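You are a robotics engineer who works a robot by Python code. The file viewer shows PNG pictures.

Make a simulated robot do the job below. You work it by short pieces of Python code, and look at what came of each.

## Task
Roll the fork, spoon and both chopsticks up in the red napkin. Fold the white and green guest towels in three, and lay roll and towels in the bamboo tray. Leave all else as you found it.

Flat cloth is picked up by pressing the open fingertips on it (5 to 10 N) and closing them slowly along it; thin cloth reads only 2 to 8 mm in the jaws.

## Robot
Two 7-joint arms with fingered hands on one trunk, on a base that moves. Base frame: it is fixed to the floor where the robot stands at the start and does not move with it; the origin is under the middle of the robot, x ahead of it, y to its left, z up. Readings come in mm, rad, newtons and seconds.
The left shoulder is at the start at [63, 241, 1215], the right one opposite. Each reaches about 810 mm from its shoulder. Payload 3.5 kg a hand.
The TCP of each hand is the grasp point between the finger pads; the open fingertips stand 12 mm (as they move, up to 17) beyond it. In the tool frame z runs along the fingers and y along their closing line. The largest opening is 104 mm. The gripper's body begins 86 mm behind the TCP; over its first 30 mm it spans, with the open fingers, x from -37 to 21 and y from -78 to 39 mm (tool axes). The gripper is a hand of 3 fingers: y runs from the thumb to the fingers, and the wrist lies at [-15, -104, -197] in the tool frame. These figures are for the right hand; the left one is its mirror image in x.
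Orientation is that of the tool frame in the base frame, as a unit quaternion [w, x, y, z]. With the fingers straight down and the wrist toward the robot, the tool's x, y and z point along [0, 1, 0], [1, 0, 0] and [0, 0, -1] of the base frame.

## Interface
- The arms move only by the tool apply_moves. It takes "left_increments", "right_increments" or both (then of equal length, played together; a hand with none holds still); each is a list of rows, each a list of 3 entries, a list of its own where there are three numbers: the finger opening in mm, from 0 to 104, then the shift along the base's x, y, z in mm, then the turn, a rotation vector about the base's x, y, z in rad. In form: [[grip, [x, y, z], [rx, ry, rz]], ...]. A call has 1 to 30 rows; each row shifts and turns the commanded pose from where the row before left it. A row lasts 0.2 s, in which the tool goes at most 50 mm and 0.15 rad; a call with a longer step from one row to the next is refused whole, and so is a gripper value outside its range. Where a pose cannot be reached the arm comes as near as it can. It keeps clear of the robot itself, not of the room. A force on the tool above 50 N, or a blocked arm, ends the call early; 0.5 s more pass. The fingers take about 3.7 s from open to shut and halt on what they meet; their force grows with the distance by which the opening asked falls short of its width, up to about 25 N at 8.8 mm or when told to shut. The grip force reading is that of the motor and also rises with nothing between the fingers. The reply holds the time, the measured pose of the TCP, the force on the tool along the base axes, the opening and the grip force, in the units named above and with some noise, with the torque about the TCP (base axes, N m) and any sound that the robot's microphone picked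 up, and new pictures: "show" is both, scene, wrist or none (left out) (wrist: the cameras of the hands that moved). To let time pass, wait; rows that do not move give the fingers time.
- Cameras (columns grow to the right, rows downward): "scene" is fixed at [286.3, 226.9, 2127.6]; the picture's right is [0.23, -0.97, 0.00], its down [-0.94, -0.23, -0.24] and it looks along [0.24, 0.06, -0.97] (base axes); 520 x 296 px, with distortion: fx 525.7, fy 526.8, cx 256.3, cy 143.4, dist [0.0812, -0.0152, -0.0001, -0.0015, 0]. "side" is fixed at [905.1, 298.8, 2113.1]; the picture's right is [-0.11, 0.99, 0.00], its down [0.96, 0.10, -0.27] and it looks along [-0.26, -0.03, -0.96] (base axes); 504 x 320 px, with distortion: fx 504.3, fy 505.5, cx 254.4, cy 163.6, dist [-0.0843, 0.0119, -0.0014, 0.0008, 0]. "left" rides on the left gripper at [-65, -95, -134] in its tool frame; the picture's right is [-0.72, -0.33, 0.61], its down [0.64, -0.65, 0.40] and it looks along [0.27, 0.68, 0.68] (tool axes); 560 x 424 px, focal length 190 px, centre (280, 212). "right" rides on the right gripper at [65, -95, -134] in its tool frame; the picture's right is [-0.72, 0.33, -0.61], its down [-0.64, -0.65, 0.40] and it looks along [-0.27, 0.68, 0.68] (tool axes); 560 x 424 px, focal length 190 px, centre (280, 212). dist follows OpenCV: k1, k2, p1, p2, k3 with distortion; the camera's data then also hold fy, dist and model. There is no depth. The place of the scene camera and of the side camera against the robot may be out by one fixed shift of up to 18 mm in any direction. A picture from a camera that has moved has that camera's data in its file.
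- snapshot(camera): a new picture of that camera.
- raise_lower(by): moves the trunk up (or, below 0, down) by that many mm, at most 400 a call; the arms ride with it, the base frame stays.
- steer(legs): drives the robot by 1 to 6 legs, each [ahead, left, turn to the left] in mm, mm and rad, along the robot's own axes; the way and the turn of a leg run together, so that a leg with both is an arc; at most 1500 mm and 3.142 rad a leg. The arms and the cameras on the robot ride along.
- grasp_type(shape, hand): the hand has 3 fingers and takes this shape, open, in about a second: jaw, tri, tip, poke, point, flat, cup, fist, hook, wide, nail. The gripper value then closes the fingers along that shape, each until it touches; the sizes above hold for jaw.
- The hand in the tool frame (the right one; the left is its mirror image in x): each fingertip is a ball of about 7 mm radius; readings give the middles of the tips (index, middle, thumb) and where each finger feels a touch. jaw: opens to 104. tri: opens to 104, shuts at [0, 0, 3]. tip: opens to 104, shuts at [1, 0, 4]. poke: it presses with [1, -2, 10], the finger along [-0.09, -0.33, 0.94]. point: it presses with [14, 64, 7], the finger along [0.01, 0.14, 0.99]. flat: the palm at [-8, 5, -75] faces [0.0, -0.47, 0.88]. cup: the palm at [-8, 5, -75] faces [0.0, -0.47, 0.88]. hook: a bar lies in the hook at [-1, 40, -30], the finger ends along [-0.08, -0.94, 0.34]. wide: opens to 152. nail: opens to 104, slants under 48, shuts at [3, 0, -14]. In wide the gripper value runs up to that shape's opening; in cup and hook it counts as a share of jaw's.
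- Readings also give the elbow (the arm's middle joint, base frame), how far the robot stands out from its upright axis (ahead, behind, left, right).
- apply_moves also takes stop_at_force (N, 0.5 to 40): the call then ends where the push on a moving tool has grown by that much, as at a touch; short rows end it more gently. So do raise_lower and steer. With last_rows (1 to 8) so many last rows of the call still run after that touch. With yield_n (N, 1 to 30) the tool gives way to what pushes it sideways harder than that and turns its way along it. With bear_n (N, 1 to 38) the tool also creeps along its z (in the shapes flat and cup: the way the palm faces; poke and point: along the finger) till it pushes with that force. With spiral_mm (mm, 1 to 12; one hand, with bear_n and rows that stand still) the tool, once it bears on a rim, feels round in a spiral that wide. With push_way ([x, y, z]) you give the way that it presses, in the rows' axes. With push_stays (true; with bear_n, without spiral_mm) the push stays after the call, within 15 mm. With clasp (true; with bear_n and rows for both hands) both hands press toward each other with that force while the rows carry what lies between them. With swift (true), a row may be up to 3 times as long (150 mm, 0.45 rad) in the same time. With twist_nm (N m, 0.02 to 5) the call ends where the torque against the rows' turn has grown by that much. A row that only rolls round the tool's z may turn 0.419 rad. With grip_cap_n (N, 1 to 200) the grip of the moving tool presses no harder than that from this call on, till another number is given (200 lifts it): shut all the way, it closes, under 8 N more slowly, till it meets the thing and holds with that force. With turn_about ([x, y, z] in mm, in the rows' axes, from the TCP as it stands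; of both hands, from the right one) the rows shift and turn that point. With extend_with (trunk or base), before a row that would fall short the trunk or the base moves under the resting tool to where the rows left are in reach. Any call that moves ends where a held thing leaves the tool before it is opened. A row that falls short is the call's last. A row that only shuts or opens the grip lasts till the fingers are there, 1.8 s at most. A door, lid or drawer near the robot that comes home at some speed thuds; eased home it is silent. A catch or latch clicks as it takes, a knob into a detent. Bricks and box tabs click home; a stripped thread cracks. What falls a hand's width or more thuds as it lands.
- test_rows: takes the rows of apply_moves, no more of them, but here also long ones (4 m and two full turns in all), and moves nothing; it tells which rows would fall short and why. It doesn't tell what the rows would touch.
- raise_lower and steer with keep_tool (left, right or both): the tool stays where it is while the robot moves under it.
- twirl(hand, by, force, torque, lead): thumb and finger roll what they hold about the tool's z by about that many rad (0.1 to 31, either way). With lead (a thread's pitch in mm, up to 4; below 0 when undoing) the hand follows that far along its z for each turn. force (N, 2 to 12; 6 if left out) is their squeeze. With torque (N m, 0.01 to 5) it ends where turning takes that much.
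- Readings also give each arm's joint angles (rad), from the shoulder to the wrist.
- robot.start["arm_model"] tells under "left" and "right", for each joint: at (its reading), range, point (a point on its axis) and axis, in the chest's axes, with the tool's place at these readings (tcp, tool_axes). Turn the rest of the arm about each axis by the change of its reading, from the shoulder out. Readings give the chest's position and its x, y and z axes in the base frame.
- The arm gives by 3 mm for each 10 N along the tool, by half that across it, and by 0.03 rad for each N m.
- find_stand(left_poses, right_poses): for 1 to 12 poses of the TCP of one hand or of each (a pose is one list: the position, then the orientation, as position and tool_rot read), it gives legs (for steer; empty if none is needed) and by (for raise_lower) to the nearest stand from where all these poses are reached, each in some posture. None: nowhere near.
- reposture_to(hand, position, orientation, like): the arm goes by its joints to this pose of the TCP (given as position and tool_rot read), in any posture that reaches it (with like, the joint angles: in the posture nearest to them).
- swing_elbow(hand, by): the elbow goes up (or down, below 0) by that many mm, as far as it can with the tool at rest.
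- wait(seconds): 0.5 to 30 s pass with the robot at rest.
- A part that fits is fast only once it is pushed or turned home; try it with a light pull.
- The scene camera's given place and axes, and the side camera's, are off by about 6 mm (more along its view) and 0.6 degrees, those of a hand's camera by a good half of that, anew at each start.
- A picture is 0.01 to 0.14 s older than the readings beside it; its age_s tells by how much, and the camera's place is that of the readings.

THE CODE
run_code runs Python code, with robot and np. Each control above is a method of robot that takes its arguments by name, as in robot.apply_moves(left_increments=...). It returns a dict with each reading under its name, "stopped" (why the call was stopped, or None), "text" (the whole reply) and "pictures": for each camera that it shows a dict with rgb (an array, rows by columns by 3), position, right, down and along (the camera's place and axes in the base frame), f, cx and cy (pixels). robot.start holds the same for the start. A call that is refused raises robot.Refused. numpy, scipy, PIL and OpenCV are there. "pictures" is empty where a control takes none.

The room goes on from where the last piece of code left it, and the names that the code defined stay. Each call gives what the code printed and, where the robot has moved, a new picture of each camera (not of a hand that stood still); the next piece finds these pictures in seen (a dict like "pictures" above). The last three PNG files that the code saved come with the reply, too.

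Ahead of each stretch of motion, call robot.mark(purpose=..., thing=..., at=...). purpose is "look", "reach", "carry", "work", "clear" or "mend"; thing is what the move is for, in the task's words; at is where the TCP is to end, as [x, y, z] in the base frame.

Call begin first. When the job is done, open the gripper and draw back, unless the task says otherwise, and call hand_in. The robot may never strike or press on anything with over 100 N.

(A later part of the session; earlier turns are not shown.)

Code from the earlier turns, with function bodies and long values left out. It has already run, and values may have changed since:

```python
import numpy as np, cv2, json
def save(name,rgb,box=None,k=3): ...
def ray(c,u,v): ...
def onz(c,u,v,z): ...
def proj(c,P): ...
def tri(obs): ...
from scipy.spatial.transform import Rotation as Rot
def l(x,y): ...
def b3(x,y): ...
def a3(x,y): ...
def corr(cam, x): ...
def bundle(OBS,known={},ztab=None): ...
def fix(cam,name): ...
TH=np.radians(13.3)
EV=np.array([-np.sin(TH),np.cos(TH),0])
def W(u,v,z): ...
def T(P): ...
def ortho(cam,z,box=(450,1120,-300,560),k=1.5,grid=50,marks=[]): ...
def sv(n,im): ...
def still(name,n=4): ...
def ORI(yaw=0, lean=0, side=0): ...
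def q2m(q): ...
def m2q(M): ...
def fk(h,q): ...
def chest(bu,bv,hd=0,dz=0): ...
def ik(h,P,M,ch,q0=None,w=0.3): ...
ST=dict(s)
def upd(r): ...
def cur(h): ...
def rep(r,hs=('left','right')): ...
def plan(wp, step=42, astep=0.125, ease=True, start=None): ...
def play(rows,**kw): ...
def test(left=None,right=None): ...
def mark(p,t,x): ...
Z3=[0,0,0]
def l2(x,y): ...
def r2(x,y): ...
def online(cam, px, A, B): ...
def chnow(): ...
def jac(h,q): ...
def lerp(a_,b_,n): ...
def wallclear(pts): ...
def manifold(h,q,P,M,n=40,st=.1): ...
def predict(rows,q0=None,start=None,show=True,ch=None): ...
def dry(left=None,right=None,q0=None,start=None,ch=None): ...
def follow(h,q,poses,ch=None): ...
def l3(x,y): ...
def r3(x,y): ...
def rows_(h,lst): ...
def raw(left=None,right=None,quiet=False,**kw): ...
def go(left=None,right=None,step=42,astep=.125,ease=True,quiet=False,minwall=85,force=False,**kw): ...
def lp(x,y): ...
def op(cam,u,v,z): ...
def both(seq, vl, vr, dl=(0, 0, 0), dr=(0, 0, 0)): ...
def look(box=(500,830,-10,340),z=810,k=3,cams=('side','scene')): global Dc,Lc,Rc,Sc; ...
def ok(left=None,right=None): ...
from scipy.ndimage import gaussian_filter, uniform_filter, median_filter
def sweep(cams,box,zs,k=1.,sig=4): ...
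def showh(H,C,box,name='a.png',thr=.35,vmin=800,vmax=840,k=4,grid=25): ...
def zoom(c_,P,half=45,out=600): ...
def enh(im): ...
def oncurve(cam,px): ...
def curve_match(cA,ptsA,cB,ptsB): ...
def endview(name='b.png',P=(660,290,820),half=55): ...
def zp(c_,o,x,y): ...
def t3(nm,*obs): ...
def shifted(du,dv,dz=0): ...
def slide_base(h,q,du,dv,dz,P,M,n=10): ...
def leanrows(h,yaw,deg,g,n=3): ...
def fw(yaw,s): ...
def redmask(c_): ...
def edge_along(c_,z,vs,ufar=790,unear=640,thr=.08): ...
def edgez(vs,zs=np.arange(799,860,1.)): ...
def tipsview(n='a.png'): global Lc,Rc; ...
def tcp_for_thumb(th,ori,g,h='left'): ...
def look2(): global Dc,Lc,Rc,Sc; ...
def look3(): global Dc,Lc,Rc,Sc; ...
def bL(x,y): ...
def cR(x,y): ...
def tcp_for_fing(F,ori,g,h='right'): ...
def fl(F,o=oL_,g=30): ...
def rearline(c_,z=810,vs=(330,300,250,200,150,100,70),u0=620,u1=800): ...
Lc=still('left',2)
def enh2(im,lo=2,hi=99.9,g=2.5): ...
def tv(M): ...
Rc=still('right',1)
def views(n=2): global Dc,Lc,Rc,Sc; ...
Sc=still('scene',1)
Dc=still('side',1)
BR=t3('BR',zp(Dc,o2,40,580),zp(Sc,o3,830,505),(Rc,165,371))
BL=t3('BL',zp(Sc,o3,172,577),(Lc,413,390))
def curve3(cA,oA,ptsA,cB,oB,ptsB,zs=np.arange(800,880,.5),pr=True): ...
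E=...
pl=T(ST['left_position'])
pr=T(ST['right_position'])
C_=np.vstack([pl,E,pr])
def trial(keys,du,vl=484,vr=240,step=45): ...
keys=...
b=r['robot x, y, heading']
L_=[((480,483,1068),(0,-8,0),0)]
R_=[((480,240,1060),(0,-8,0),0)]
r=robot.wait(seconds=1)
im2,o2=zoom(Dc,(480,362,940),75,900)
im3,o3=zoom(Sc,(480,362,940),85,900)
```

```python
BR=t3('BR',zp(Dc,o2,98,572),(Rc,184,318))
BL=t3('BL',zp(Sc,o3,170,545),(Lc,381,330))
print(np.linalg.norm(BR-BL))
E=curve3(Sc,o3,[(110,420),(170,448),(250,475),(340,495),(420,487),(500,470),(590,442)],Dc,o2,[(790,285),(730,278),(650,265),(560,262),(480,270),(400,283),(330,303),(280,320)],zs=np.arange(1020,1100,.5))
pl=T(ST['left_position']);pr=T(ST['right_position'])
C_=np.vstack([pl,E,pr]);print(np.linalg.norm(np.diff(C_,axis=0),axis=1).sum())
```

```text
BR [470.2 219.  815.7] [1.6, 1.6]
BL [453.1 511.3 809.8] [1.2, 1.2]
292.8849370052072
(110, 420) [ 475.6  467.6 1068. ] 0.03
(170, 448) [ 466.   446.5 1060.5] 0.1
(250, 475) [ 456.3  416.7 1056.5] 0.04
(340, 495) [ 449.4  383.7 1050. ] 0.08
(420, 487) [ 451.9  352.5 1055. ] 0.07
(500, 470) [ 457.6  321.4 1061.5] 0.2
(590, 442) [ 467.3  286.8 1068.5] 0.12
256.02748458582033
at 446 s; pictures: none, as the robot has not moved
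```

```python
VL,VR=480,229
def pair(keys,dz=9,du=0):
    # keys: (u,z,lean) of the left pinch; right pinch bites dz deeper
    L_=[((u,VL,z),(0,l,0),0) for u,z,l,*_ in keys]
    R_=[((k[0]-k[3][0],VR,k[1]-k[3][1]),(0,k[2],0),0) for k in keys]
    return L_,R_
L_,R_=pair([(480,1035,-5,(0,9)),(490,1008,-4,(0,9)),(540,1001,-6,(2,9)),(590,975,-6,(4,8)),(630,930,-6,(5,7))])
mark('work','white guest towel',(625,VR,923))
r=go(left=L_,right=R_,step=14,astep=.06)
r=robot.wait(seconds=.5)
views(1)
sv('a.png',np.hstack([enh2(ortho(c_,803,(430,700,170,540),2.4,50),g=1.3) for c_ in (Dc,Sc)]))
sv('b.png',np.hstack([enh2(c_['rgb'].repeat(2,0).repeat(2,1),g=1.3) for c_ in (Lc,Rc)]))
```

```text
pred left wall 733 err 0.3 minelbz 1089 minwrz 1115 lim j5 0.08 elb [ 318.  701. 1092.] q [ 0.78  0.43 -0.97  1.63  0.22 -1.26  0.96]
  pred right wall 306 err 0.3 minelbz 1072 minwrz 1108 lim j5 0.08 elb [ 302.   18. 1078.] q [ 0.71  0.4  -0.89  1.64  0.18 -1.26  0.89]
t 450.4 stopped None
  left [629.8 479.3 930.3] ypr [-0.  -5.9 -0.1] F [-1.3 -0.1  0.3] gap 4.0 gf 15.2 elb [ 318.  701. 1092.] tips [[-6.1, 7.2, 2.4], [11.4, 6.4, 3.2], [-1.4, -6.8, 2.5]]
  right [624.8 229.2 923.1] ypr [ 0.1 -5.9 -0. ] F [-0.6 -0.1  0. ] gap 0.0 gf 14.9 elb [ 303.   18. 1079.] tips [[5.8, 4.6, 4.8], [-12.7, 0.5, 4.0], [0.4, -8.7, 3.5]]
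  | left joints allow a turn about the tool's z of: [2.094, -1.92]
  | right joints allow a turn about the tool's z of: [1.92, -2.094]
  | stops so far: 1
at 451 s; pictures: scene, right, left, side, a.png
```

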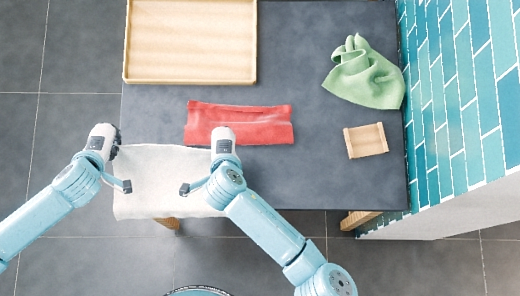

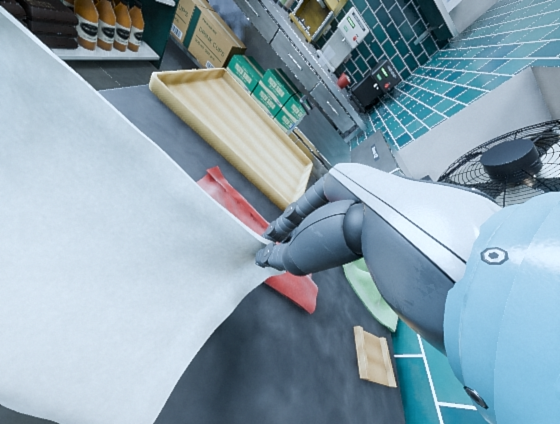

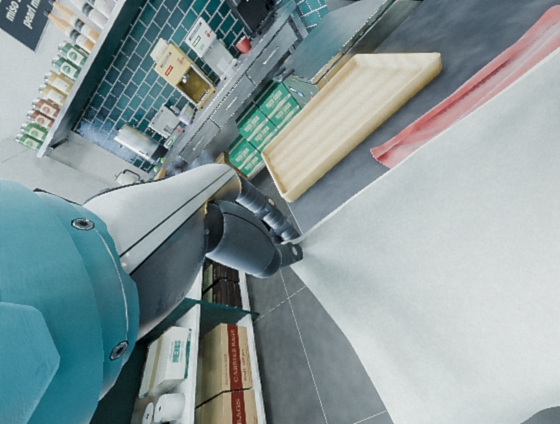

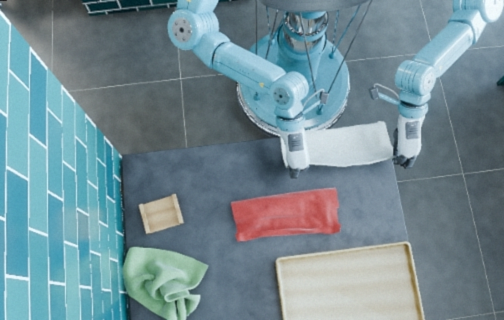

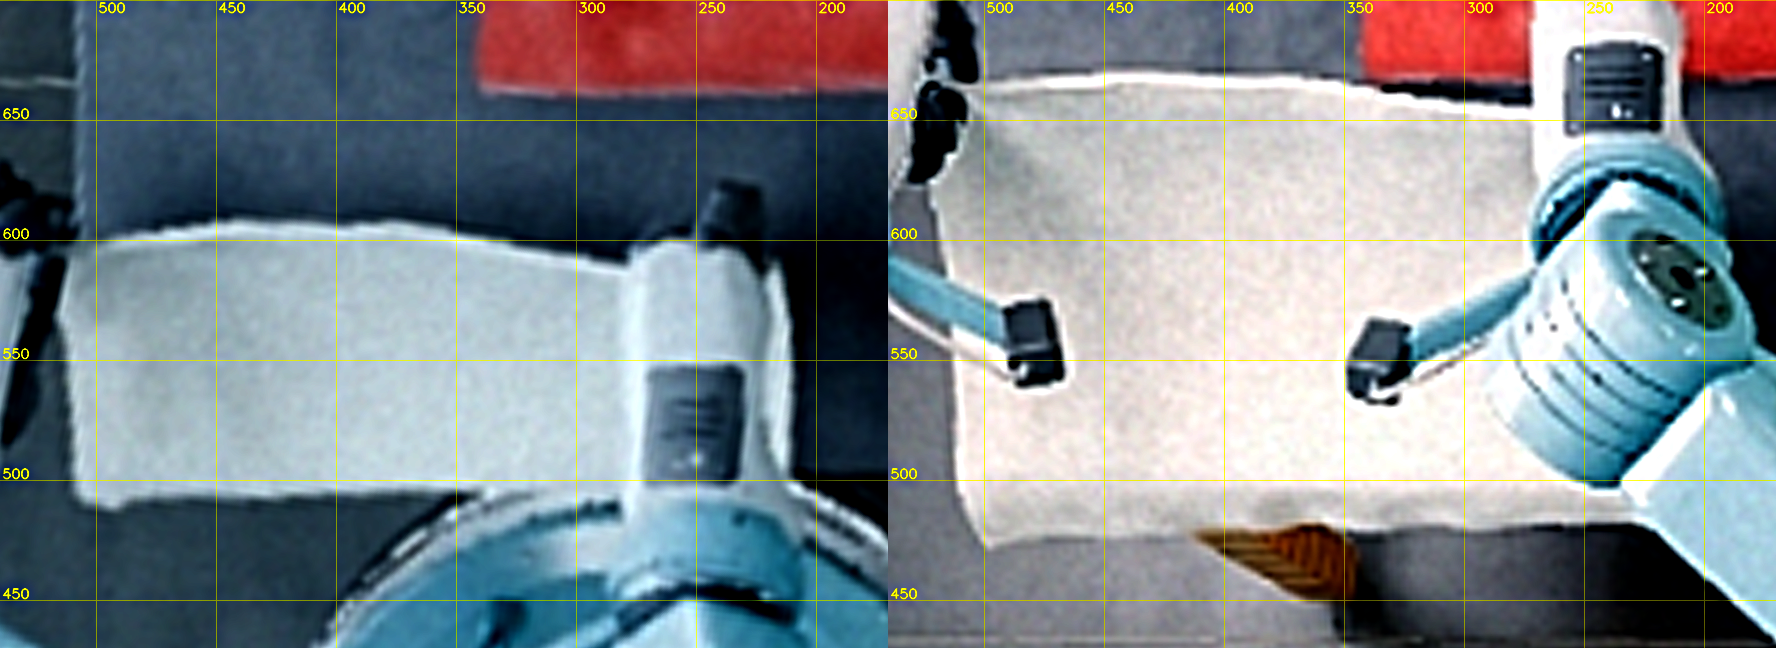

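```python
def bright_edge(c_,p0,p1,n=12,w=8):
    # subpixel strongest edge along normals between p0,p1
    from scipy.ndimage import map_coordinates
    g=gaussian_filter(c_['rgb'].astype(float).mean(2),.7);p0,p1=np.array(p0,float),np.array(p1,float);t=(p1-p0)/np.linalg.norm(p1-p0);nn=np.array([-t[1],t[0]]);out=[]
    for f in np.linspace(0,1,n):
        s_=np.arange(-w,w+.01,.1);P=p0+f*(p1-p0)+s_[:,None]*nn;val=map_coordinates(g,[P[:,1],P[:,0]],order=3,mode='nearest');d=np.abs(np.gradient(val));out.append(P[d.argmax()])
    return np.array(out)
I=(0,0,1.)
Sc=still('scene',4);Dc=still('side',4)
hem=bright_edge(Sc,(118,219),(222,216.5),14,4);print(hem.round(1))
sv('a.png',np.hstack([enh2(Lc['rgb'][324:424,360:560].repeat(4,0).repeat(4,1),g=1.3),enh2(Rc['rgb'][324:424,0:200].repeat(4,0).repeat(4,1),g=1.3)]))
print('R');curve3(Rc,I,[tuple(p) for p in bright_edge(Rc,(3,404),(50,421),4,6)],Sc,I,[tuple(p) for p in hem],zs=np.arange(720,810,.5))
print('L');curve3(Lc,I,[tuple(p) for p in bright_edge(Lc,(485,420),(556,408),4,6)],Sc,I,[tuple(p) for p in hem],zs=np.arange(720,810,.5))
sv('b.png',np.hstack([enh2(zoom(Sc,(540,480,830),45,900)[0],g=3),enh2(zoom(Dc,(540,480,830),45,900)[0],g=1.3)]))
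```

```text
[[118.  220.3]
 [126.  218.4]
 [134.  218.3]
 [142.  218.2]
 [150.  218. ]
 [158.  217.3]
 [166.  217.5]
 [174.  216.6]
 [182.  217.8]
 [190.  216.5]
 [198.  217.4]
 [206.  216.7]
 [214.  216.5]
 [222.  216.4]]
R
(np.float64(2.4897958775183517), np.float64(405.41056433862576)) [484.1 306.2 761.5] 0.1
(np.float64(17.952380895192356), np.float64(411.64145674074274)) [484.  295.1 764.5] 0.05
(np.float64(34.06122446800978), np.float64(416.0856343139337)) [484.7 284.2 767. ] 0.05
(np.float64(50.40816329798533), np.float64(419.87154852909936)) [485.3 273.1 766. ] 0.08
L
(np.float64(485.183315653278), np.float64(421.0846176152281)) [484.8 453.  732. ] 0.09
(np.float64(507.71675828149887), np.float64(410.37970872109037)) [486.  431.2 728. ] 0.09
(np.float64(532.766624877445), np.float64(414.56364163599386)) [483.3 417.2 757. ] 0.02
(np.float64(555.7000289309997), np.float64(406.22517117508113)) [484.  400.3 759.5] 0.08
at 451 s; pictures: a.png, b.png
```

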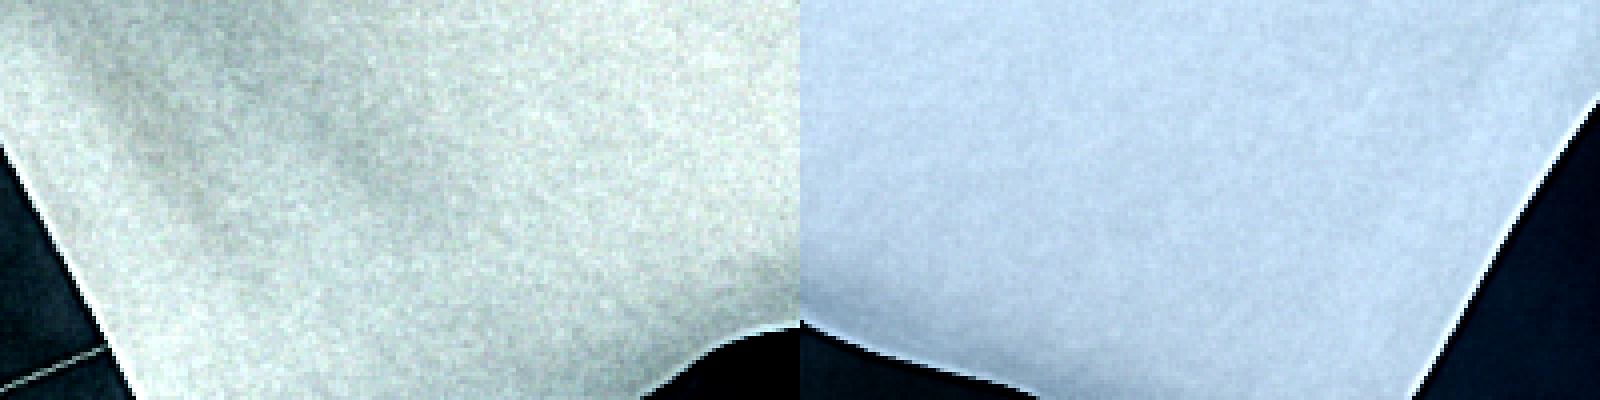

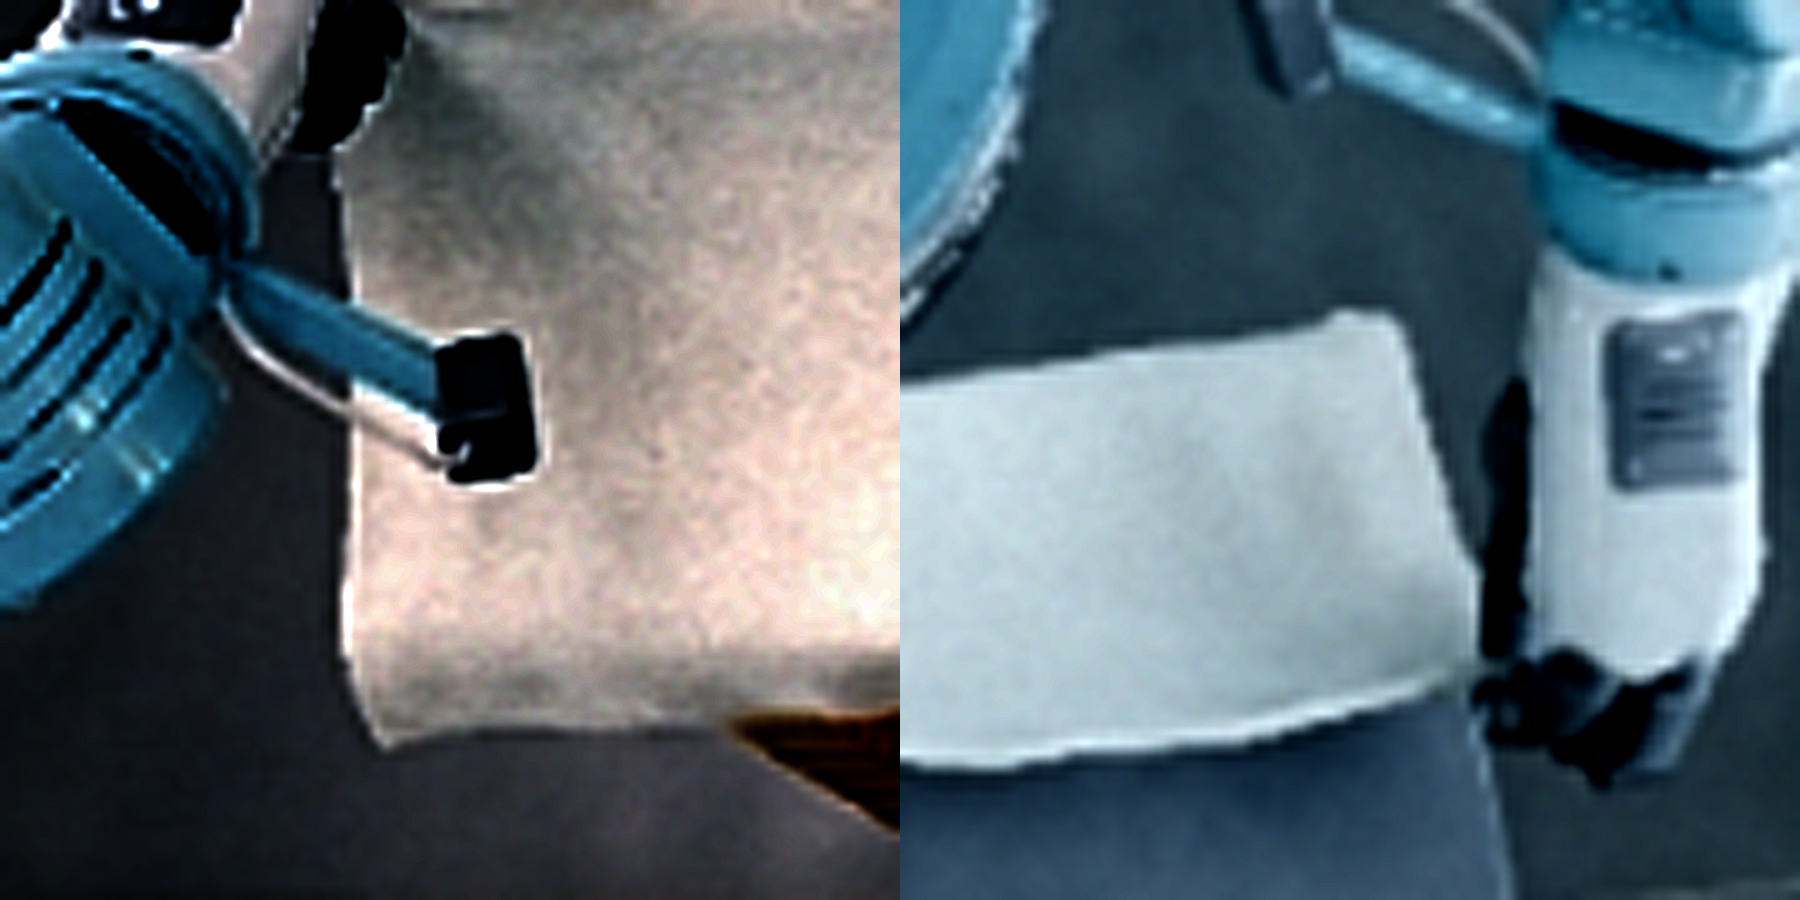

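```python
def trace(c_,pts,w=5,n=3):
    out=[]
    for i in range(len(pts)-1): out+=list(bright_edge(c_,pts[i],pts[i+1],n+1,w)[:-1])
    return [tuple(p) for p in out]+[tuple(pts[-1])]
eL=trace(Lc,[(292,268),(320,305),(350,342),(375,390),(394,423)],n=2)
eR=trace(Rc,[(272,277),(245,300),(215,330),(185,372),(155,423)],n=2)
def onv(c_,x,y,v):
    p,rr=ray(c_,x,y);t=(v-p@EV)/(rr@EV);return T(p+t*rr)
_,oS=zoom(Sc,(540,480,830),45,900);_,oD=zoom(Dc,(540,480,830),45,900)
print('left edge via scene');A=curve3(Lc,I,eL,Sc,oS,[(335,150),(338,190),(350,280),(352,400),(348,520),(343,620),(352,690),(385,748)],zs=np.arange(790,935,.5),pr=False);print(A.round(0))
print('left edge via side');B=curve3(Lc,I,eL,Dc,oD,[(578,660),(576,585),(550,530),(530,440),(505,335),(492,315)],zs=np.arange(790,935,.5),pr=False);print(B.round(0))
print(np.array([onv(Lc,x,y,505) for x,y in eL]).round(0))
print(np.array([onv(Rc,x,y,210) for x,y in eR]).round(0))
```

```text
left edge via scene
[[607. 483. 934.]
 [602. 490. 906.]
 [602. 505. 858.]
 [585. 506. 839.]
 [570. 511. 814.]
 [549. 511. 806.]
 [530. 512. 801.]
 [518. 511. 804.]
 [506. 513. 794.]]
left edge via side
[[607. 483. 934.]
 [600. 488. 910.]
 [571. 472. 934.]
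 [557. 468. 934.]
 [554. 480. 896.]
 [543. 490. 864.]
 [527. 475. 902.]
 [518. 496. 844.]
 [509. 496. 842.]]
[[636. 505. 893.]
 [619. 505. 875.]
 [602. 505. 858.]
 [584. 505. 842.]
 [567. 505. 829.]
 [547. 505. 824.]
 [529. 505. 821.]
 [518. 505. 819.]
 [508. 505. 817.]]
[[613. 210. 908.]
 [607. 210. 888.]
 [599. 210. 870.]
 [585. 210. 855.]
 [573. 210. 837.]
 [555. 210. 822.]
 [539. 210. 812.]
 [520. 210. 807.]
 [504. 210. 808.]]
at 451 s; pictures: none, as the robot has not moved
```

```python
L_,R_=pair([(646,895,-6,(6,8)),(646,874,-10,(6,8)),(622,864,-18,(2,7)),(595,848,-26,(-4,4)),(578,832,-32,(-8,1))])
mark('work','white guest towel',(586,VR,831))
r=go(left=L_,right=R_,step=12,astep=.06)
r=robot.wait(seconds=.5)
views(2)
sv('a.png',np.hstack([enh2(ortho(c_,808,(430,700,170,540),2.4,50),g=1.8) for c_ in (Dc,Sc)]))
sv('b.png',np.hstack([enh2(Lc['rgb'][60:424,240:560].repeat(3,0).repeat(3,1),g=2),enh2(Rc['rgb'][60:424,0:320].repeat(3,0).repeat(3,1),g=2)]))
```

```text
pred left wall 733 err 0.3 minelbz 1026 minwrz 944 lim j5 0.77 elb [ 213.  701. 1026.] q [ 0.35  0.43 -1.03  1.56 -0.79 -0.9   1.54]
  pred right wall 318 err 0.3 minelbz 1019 minwrz 943 lim j1 0.76 elb [ 200.   26. 1019.] q [ 0.3   0.38 -0.92  1.53 -0.81 -0.81  1.47]
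t 454.1 stopped None
  left [577.7 479.9 831.8] ypr [  0.1 -32.   -0. ] F [-0.1 -1.4 -0.4] gap 4.0 gf 15.2 elb [ 213.  700. 1025.] tips [[-6.4, 7.5, 3.3], [11.3, 7.4, 2.5], [-1.4, -6.8, 2.5]]
  right [585.3 228.7 830.7] ypr [  0.2 -32.2  -0. ] F [ 0.1 -0.8  0.4] gap 0.0 gf 14.7 elb [ 199.   25. 1018.] tips [[5.8, 4.6, 4.8], [-12.7, 0.5, 4.0], [0.4, -8.7, 3.5]]
  | left joints allow a turn about the tool's z of: [5.76, -1.222]
  | right joints allow a turn about the tool's z of: [1.047, -5.76]
  | stops so far: 1
at 455 s; pictures: scene, right, left, side, a.png, b.png
```

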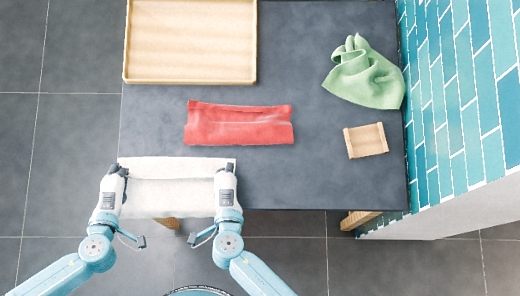

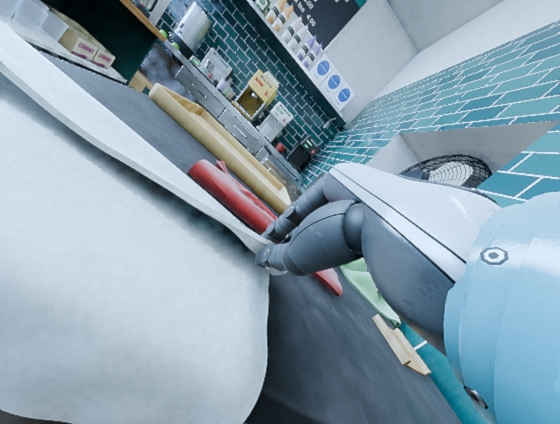

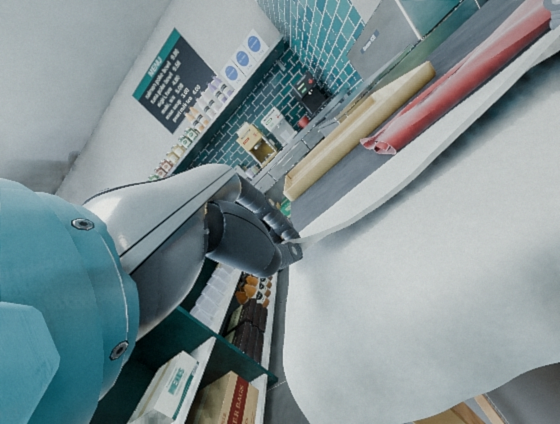

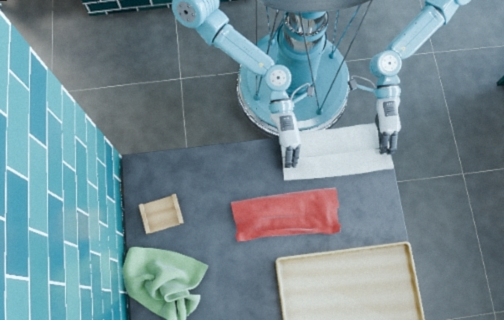

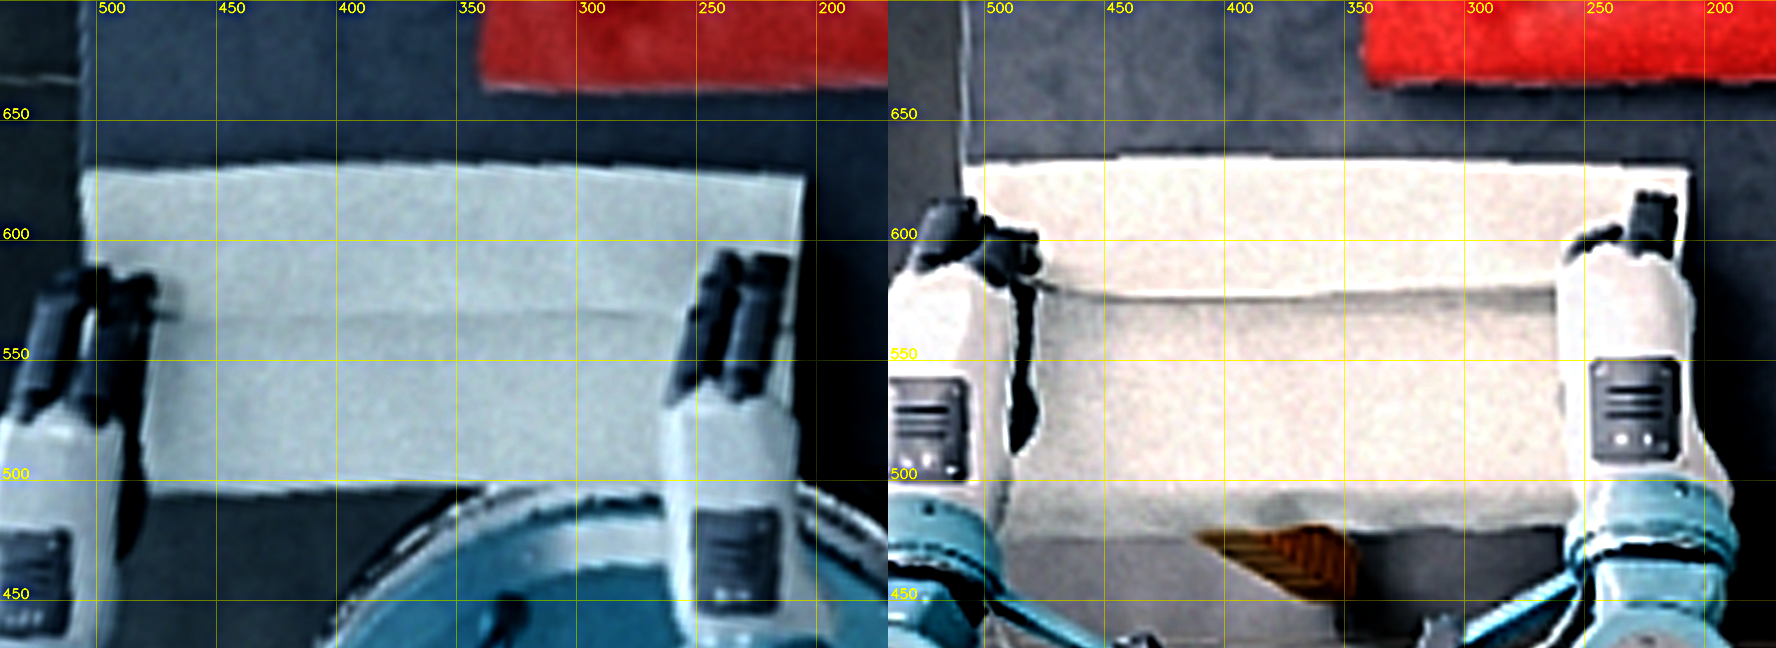

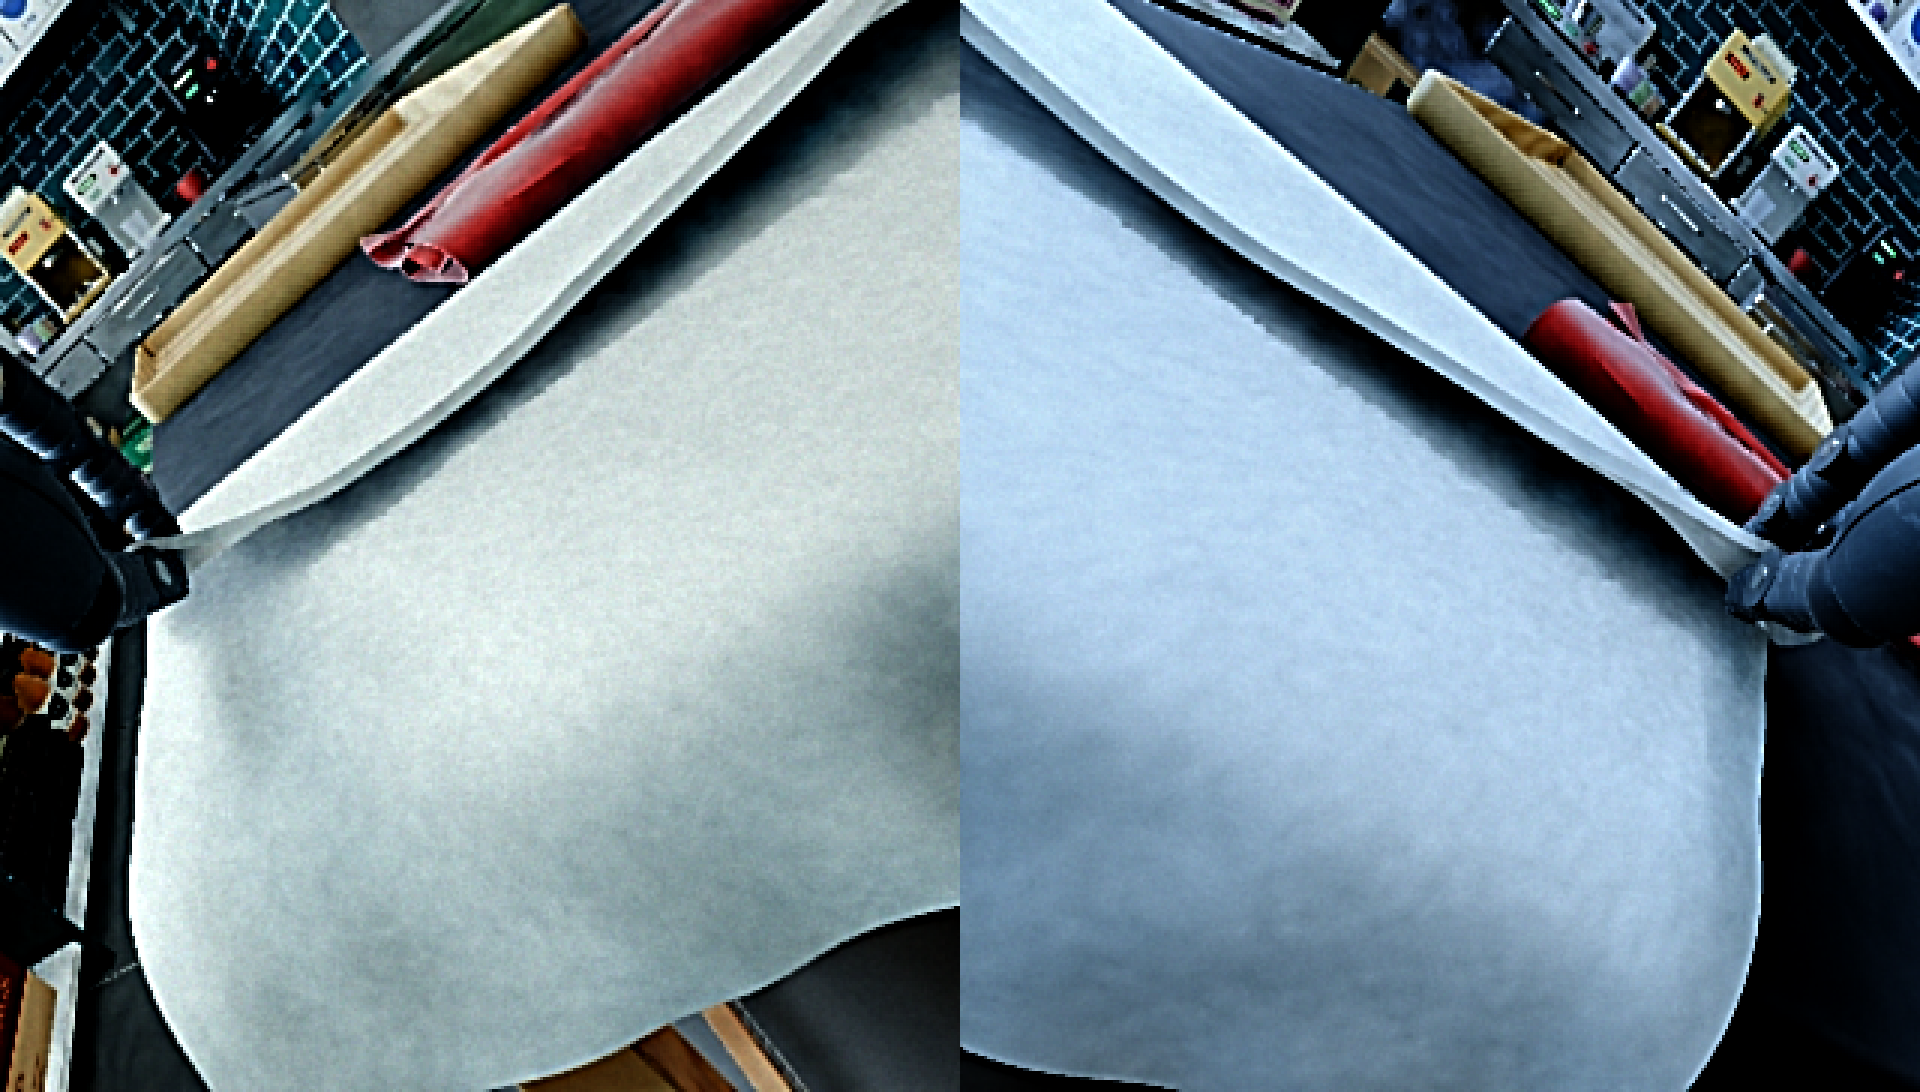

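```python
Sc=still('scene',4);Dc=still('side',4)
def uedge(c_,z,v,u0,u1,k=4,w=6,kind='step'):
    im=ortho(c_,z,(u0,u1,v-w,v+w),k,0).astype(float).mean((1,2));us=u1-(np.arange(len(im))+.5)/k
    if kind=='step': d=np.abs(np.gradient(gaussian_filter(im,2)));return round(us[d.argmax()],1)
    return round(us[gaussian_filter(im,2).argmin()],1)
print('crease');print([(v,uedge(Dc,812,v,610,650),uedge(Sc,812,v,610,650)) for v in (495,450,400,350,300,260,215)])
hem=[tuple(p) for p in bright_edge(Sc,(126,218.5),(212,216.5),12,4)]
print('hem R');curve3(Rc,I,trace(Rc,[(3,410),(30,417),(65,422)],4,2),Sc,I,hem,zs=np.arange(720,810,.5))
print('hem L');curve3(Lc,I,trace(Lc,[(420,422),(460,408),(500,389),(530,370),(556,362)],4,1),Sc,I,hem,zs=np.arange(720,810,.5))
edgeS=[tuple(p) for p in bright_edge(Sc,(135,179),(210,178),10,3)]
print('held edge');curve3(Lc,I,[(340,228),(380,205),(420,172),(460,135),(500,96)],Sc,I,edgeS,zs=np.arange(800,850,.5))
curve3(Rc,I,[(20,88),(60,122),(100,153),(150,182),(200,210)],Sc,I,edgeS,zs=np.arange(800,850,.5))
print('top of loop');
crs=[tuple(p) for p in bright_edge(Sc,(125,157),(230,158),10,3)]
sv('a.png',enh2(zoom(Lc,(690,339,812),30,900)[0],g=1.))
```

```text
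crease
[(495, np.float64(631.1), np.float64(631.1)), (450, np.float64(631.1), np.float64(632.4)), (400, np.float64(632.9), np.float64(633.9)), (350, np.float64(633.1), np.float64(632.9)), (300, np.float64(632.4), np.float64(632.1)), (260, np.float64(630.6), np.float64(631.1)), (215, np.float64(628.6), np.float64(617.9))]
hem R
(np.float64(2.874518920608136), np.float64(410.4839984490829)) [486.3 297.5 746.5] 0.12
(np.float64(16.2239416253379), np.float64(414.5647965879824)) [486.5 292.6 746. ] 0.11
(np.float64(29.915147186257613), np.float64(417.5939696961967)) [486.5 287.8 747. ] 0.05
(np.float64(47.471715728752535), np.float64(419.69798989873226)) [486.5 281.9 749.5] 0.08
(65, 422) [486.9 275.7 751. ] 0.01
hem L
(np.float64(419.10805385323414), np.float64(419.45158243781174)) [482.  460.6 757.5] 0.03
(np.float64(458.28377274172686), np.float64(404.38688998258283)) [488.9 443.  741. ] 0.04
(np.float64(498.39484375644696), np.float64(386.4655427733373)) [490.7 421.7 739. ] 0.14
(np.float64(529.882365660465), np.float64(369.6176883965112)) [484.1 406.8 758. ] 0.02
(556, 362) [483.9 397.3 757. ] 0.01
held edge
(340, 228) [574.2 434.7 818. ] 0.18
(380, 205) [575.5 398.7 812. ] 0.02
(420, 172) [576.4 362.  813.5] 0.15
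(460, 135) [576.9 328.5 817.5] 0.15
(500, 96) [576.6 299.2 822.5] 0.17
(20, 88) [575.1 417.9 814. ] 0.04
(60, 122) [575.8 394.3 811.5] 0.1
(100, 153) [576.6 368.2 810.5] 0.1
(150, 182) [577.4 334.1 815.5] 0.05
(200, 210) [577.2 295.4 822.5] 0.11
top of loop
at 455 s; pictures: a.png
```

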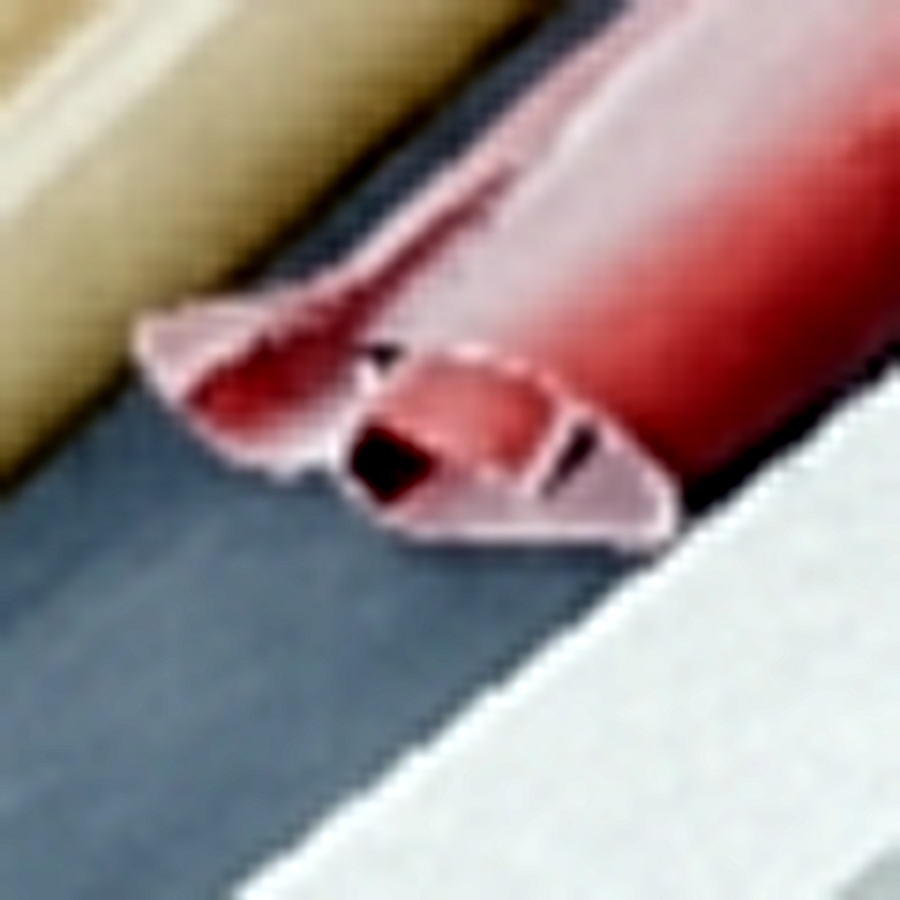

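```python
mark('work','white guest towel',(558,VR,826))
r=go(left=[((552,VL,827),(0,-36,0),0)],right=[((558,VR,826.5),(0,-36,0),0)],step=8,astep=.05,quiet=True);rep(r)
Sc=still('scene',3);Dc=still('side',3)
print([(v,uedge(Dc,812,v,595,650),uedge(Sc,815,v,535,570,kind='min')) for v in (450,400,350,300,270)])
sv('a.png',np.hstack([enh2(ortho(c_,808,(430,700,170,540),2.4,50),g=1.8) for c_ in (Dc,Sc)]))
```

```text
t 456.1 stopped None
  left [552.4 480.3 827.6] ypr [  0.  -36.1   0. ] F [ 0.4 -2.3 -1.1] gap 3.4 gf 15.1 elb [ 193.  704. 1021.] tips [[-6.4, 7.5, 3.3], [11.2, 6.2, 3.1], [-1.4, -6.8, 2.5]]
  right [558.3 228.7 826.9] ypr [ -0.3 -35.8   0.1] F [ 0.7 -1.   0.2] gap 0.0 gf 15.2 elb [ 173.   24. 1013.] tips [[5.8, 4.6, 4.8], [-12.7, 0.5, 4.0], [0.4, -8.7, 3.5]]
  | left joints allow a turn about the tool's z of: [2.094, -1.222]
  | right joints allow a turn about the tool's z of: [1.047, -2.094]
  | stops so far: 1
[(450, np.float64(618.1), np.float64(547.1)), (400, np.float64(619.1), np.float64(547.4)), (350, np.float64(618.6), np.float64(547.6)), (300, np.float64(618.1), np.float64(547.6)), (270, np.float64(617.1), np.float64(548.4))]
at 456 s; pictures: scene, right, left, side, a.png
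```

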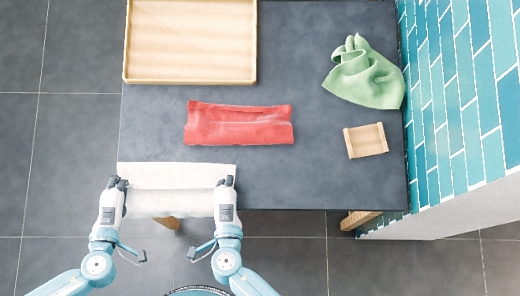

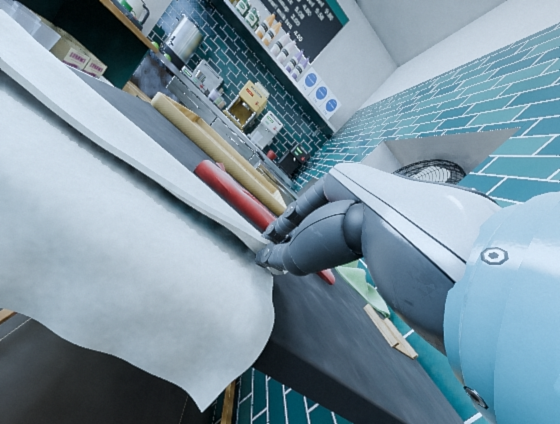

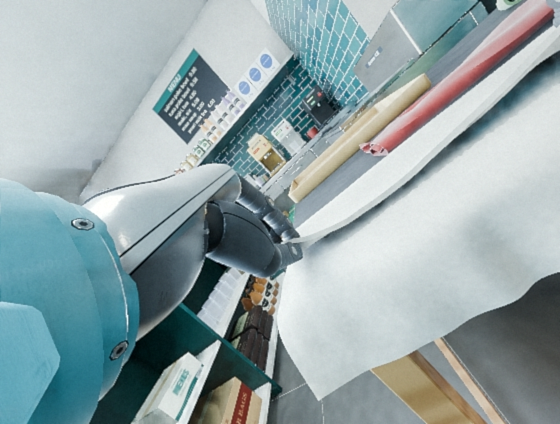

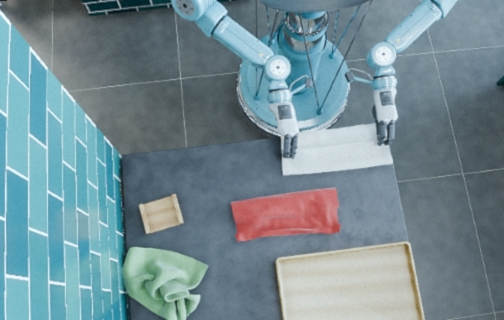

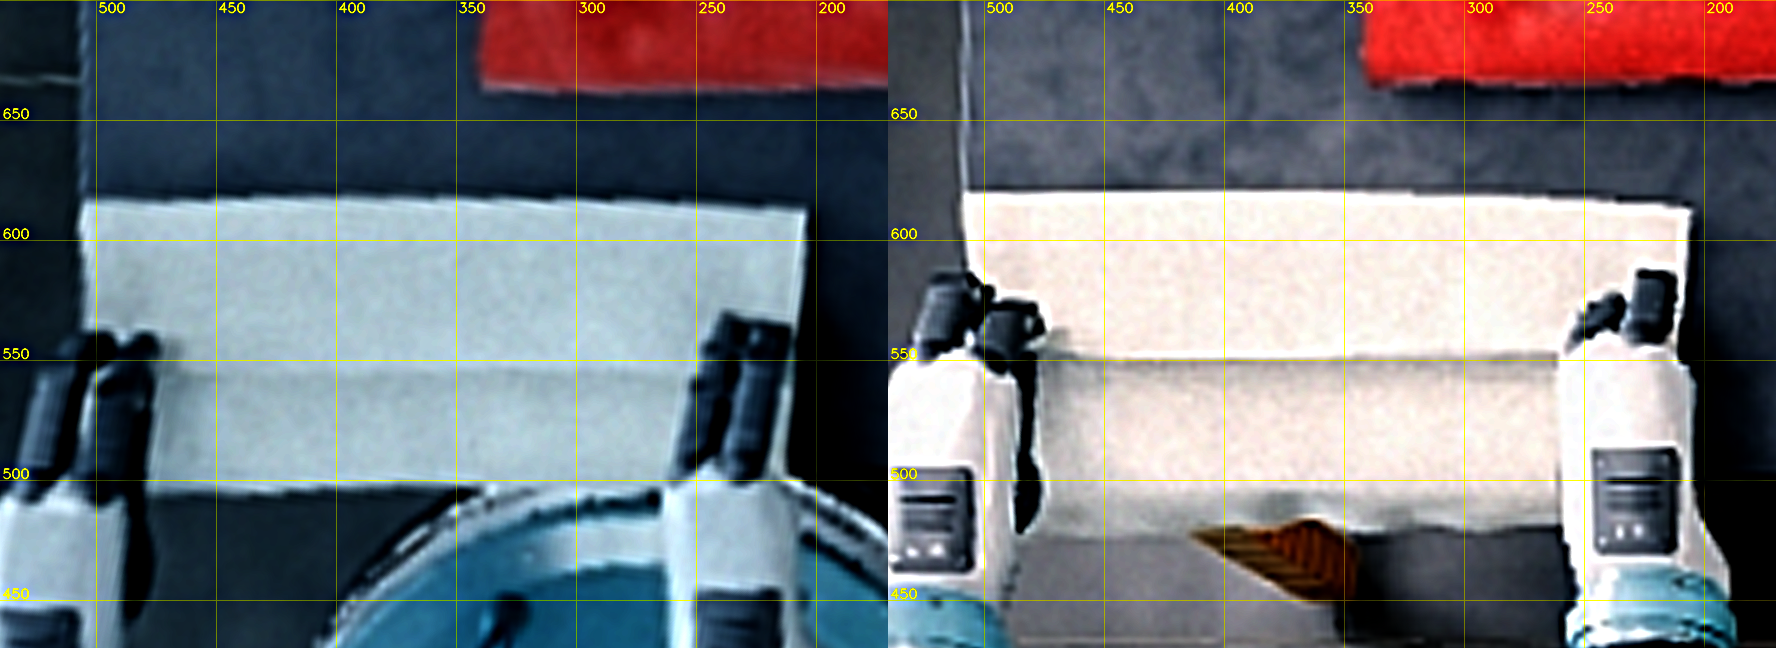

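```python
Lc=still('left',1);Rc=still('right',1);Lc1,Rc1=Lc,Rc
mark('work','white guest towel',(583,VR,817))
r=raw(left=[(0,(0,0,-3))]*5,right=[(0,(0,0,-3))]*5,stop_at_force=3)
```

```text
t 457.5 stopped stopped in row 4 (right hand): the force on the tool changed by as much as was asked; the commanded pose now lies on the row's line, as far along as the tool got
  left [552.4 480.3 820. ] ypr [  0.  -36.1   0. ] F [-1.  -1.5 -0.8] gap 3.4 gf 14.6 elb [ 193.  702. 1020.] tips [[-6.4, 7.5, 3.3], [11.2, 6.2, 3.1], [-1.4, -6.8, 2.5]]
  right [558.4 228.9 820.6] ypr [ -0.3 -35.8   0.1] F [ 0.6 -1.   2.2] gap 0.0 gf 15.1 elb [ 173.   27. 1012.] tips [[5.8, 4.6, 4.8], [-12.7, 0.5, 4.0], [0.4, -8.7, 3.5]]
  | left joints allow a turn about the tool's z of: [2.094, -1.222]
  | right joints allow a turn about the tool's z of: [1.047, -2.094]
  | stops so far: 1
  | stopped in row 4 (right hand): the force on the tool changed by as much as was asked; the commanded pose now lies on the row's line, as far along as the tool got
at 457 s; pictures: scene, right, left, side
```

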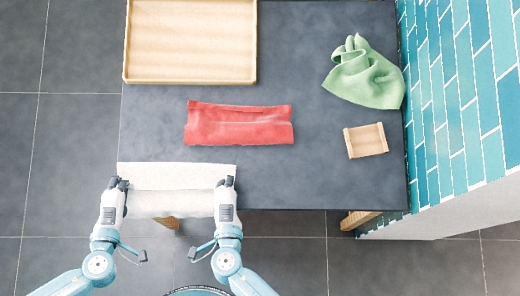

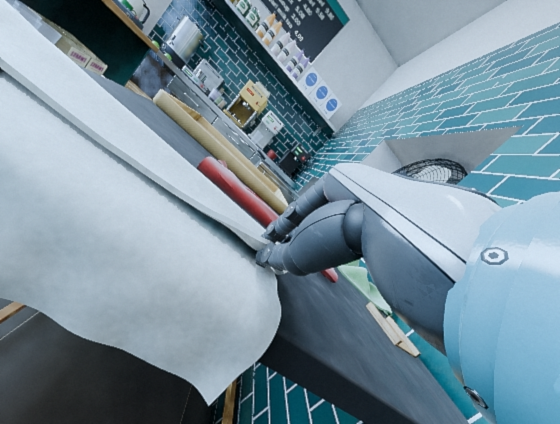

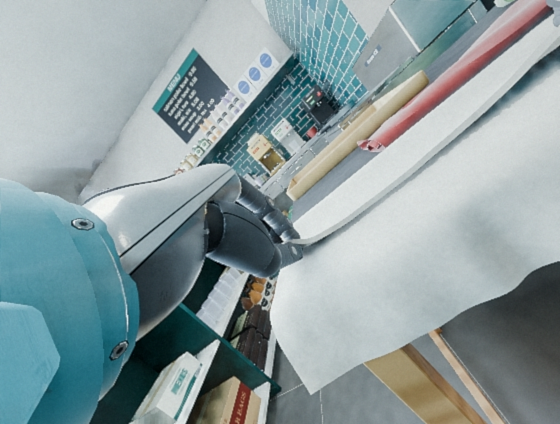

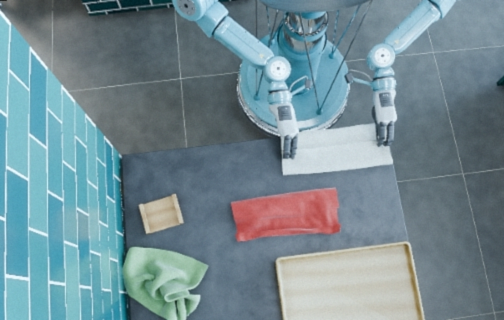

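```python
rows=[(0,Z3)]*3+[(0,(2,0,0))]+[(0,(3.5,0,0))]*6+[(0,(2,0,0))]
r=raw(left=rows,right=rows,bear_n=2.5,push_way=[0,0,-1])
views(2)
print([(v,uedge(Dc,812,v,600,655),uedge(Sc,815,v,545,595,kind='min')) for v in (450,400,350,300,270)])
sv('a.png',np.hstack([enh2(ortho(c_,808,(430,700,170,540),2.4,50),g=1.8) for c_ in (Dc,Sc)]))
sv('b.png',np.hstack([enh2(Lc['rgb'][60:424,240:560].repeat(3,0).repeat(3,1),g=2),enh2(Rc['rgb'][60:424,0:320].repeat(3,0).repeat(3,1),g=2)]))
```

```text
t 460.0 stopped None
  left [577.  480.1 816.2] ypr [  0.  -36.1   0. ] F [-1.7 -1.5  2.4] gap 3.4 gf 15.0 elb [ 207.  691. 1020.] tips [[-6.4, 7.5, 3.3], [11.2, 7.6, 2.3], [-1.4, -6.8, 2.5]]
  right [583.3 229.3 820.6] ypr [ -0.3 -35.8   0.1] F [-0.7 -1.1  2.2] gap 0.0 gf 15.1 elb [ 189.   36. 1013.] tips [[5.8, 4.6, 4.8], [-12.7, 0.5, 4.0], [0.4, -8.7, 3.5]]
  | left joints allow a turn about the tool's z of: [5.585, -1.222]
  | right joints allow a turn about the tool's z of: [1.047, -5.585]
  | stops so far: 1
[(450, np.float64(640.4), np.float64(568.1)), (400, np.float64(639.6), np.float64(565.9)), (350, np.float64(639.1), np.float64(565.9)), (300, np.float64(638.9), np.float64(566.1)), (270, np.float64(637.9), np.float64(568.4))]
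at 460 s; pictures: scene, right, left, side, a.png, b.png
```

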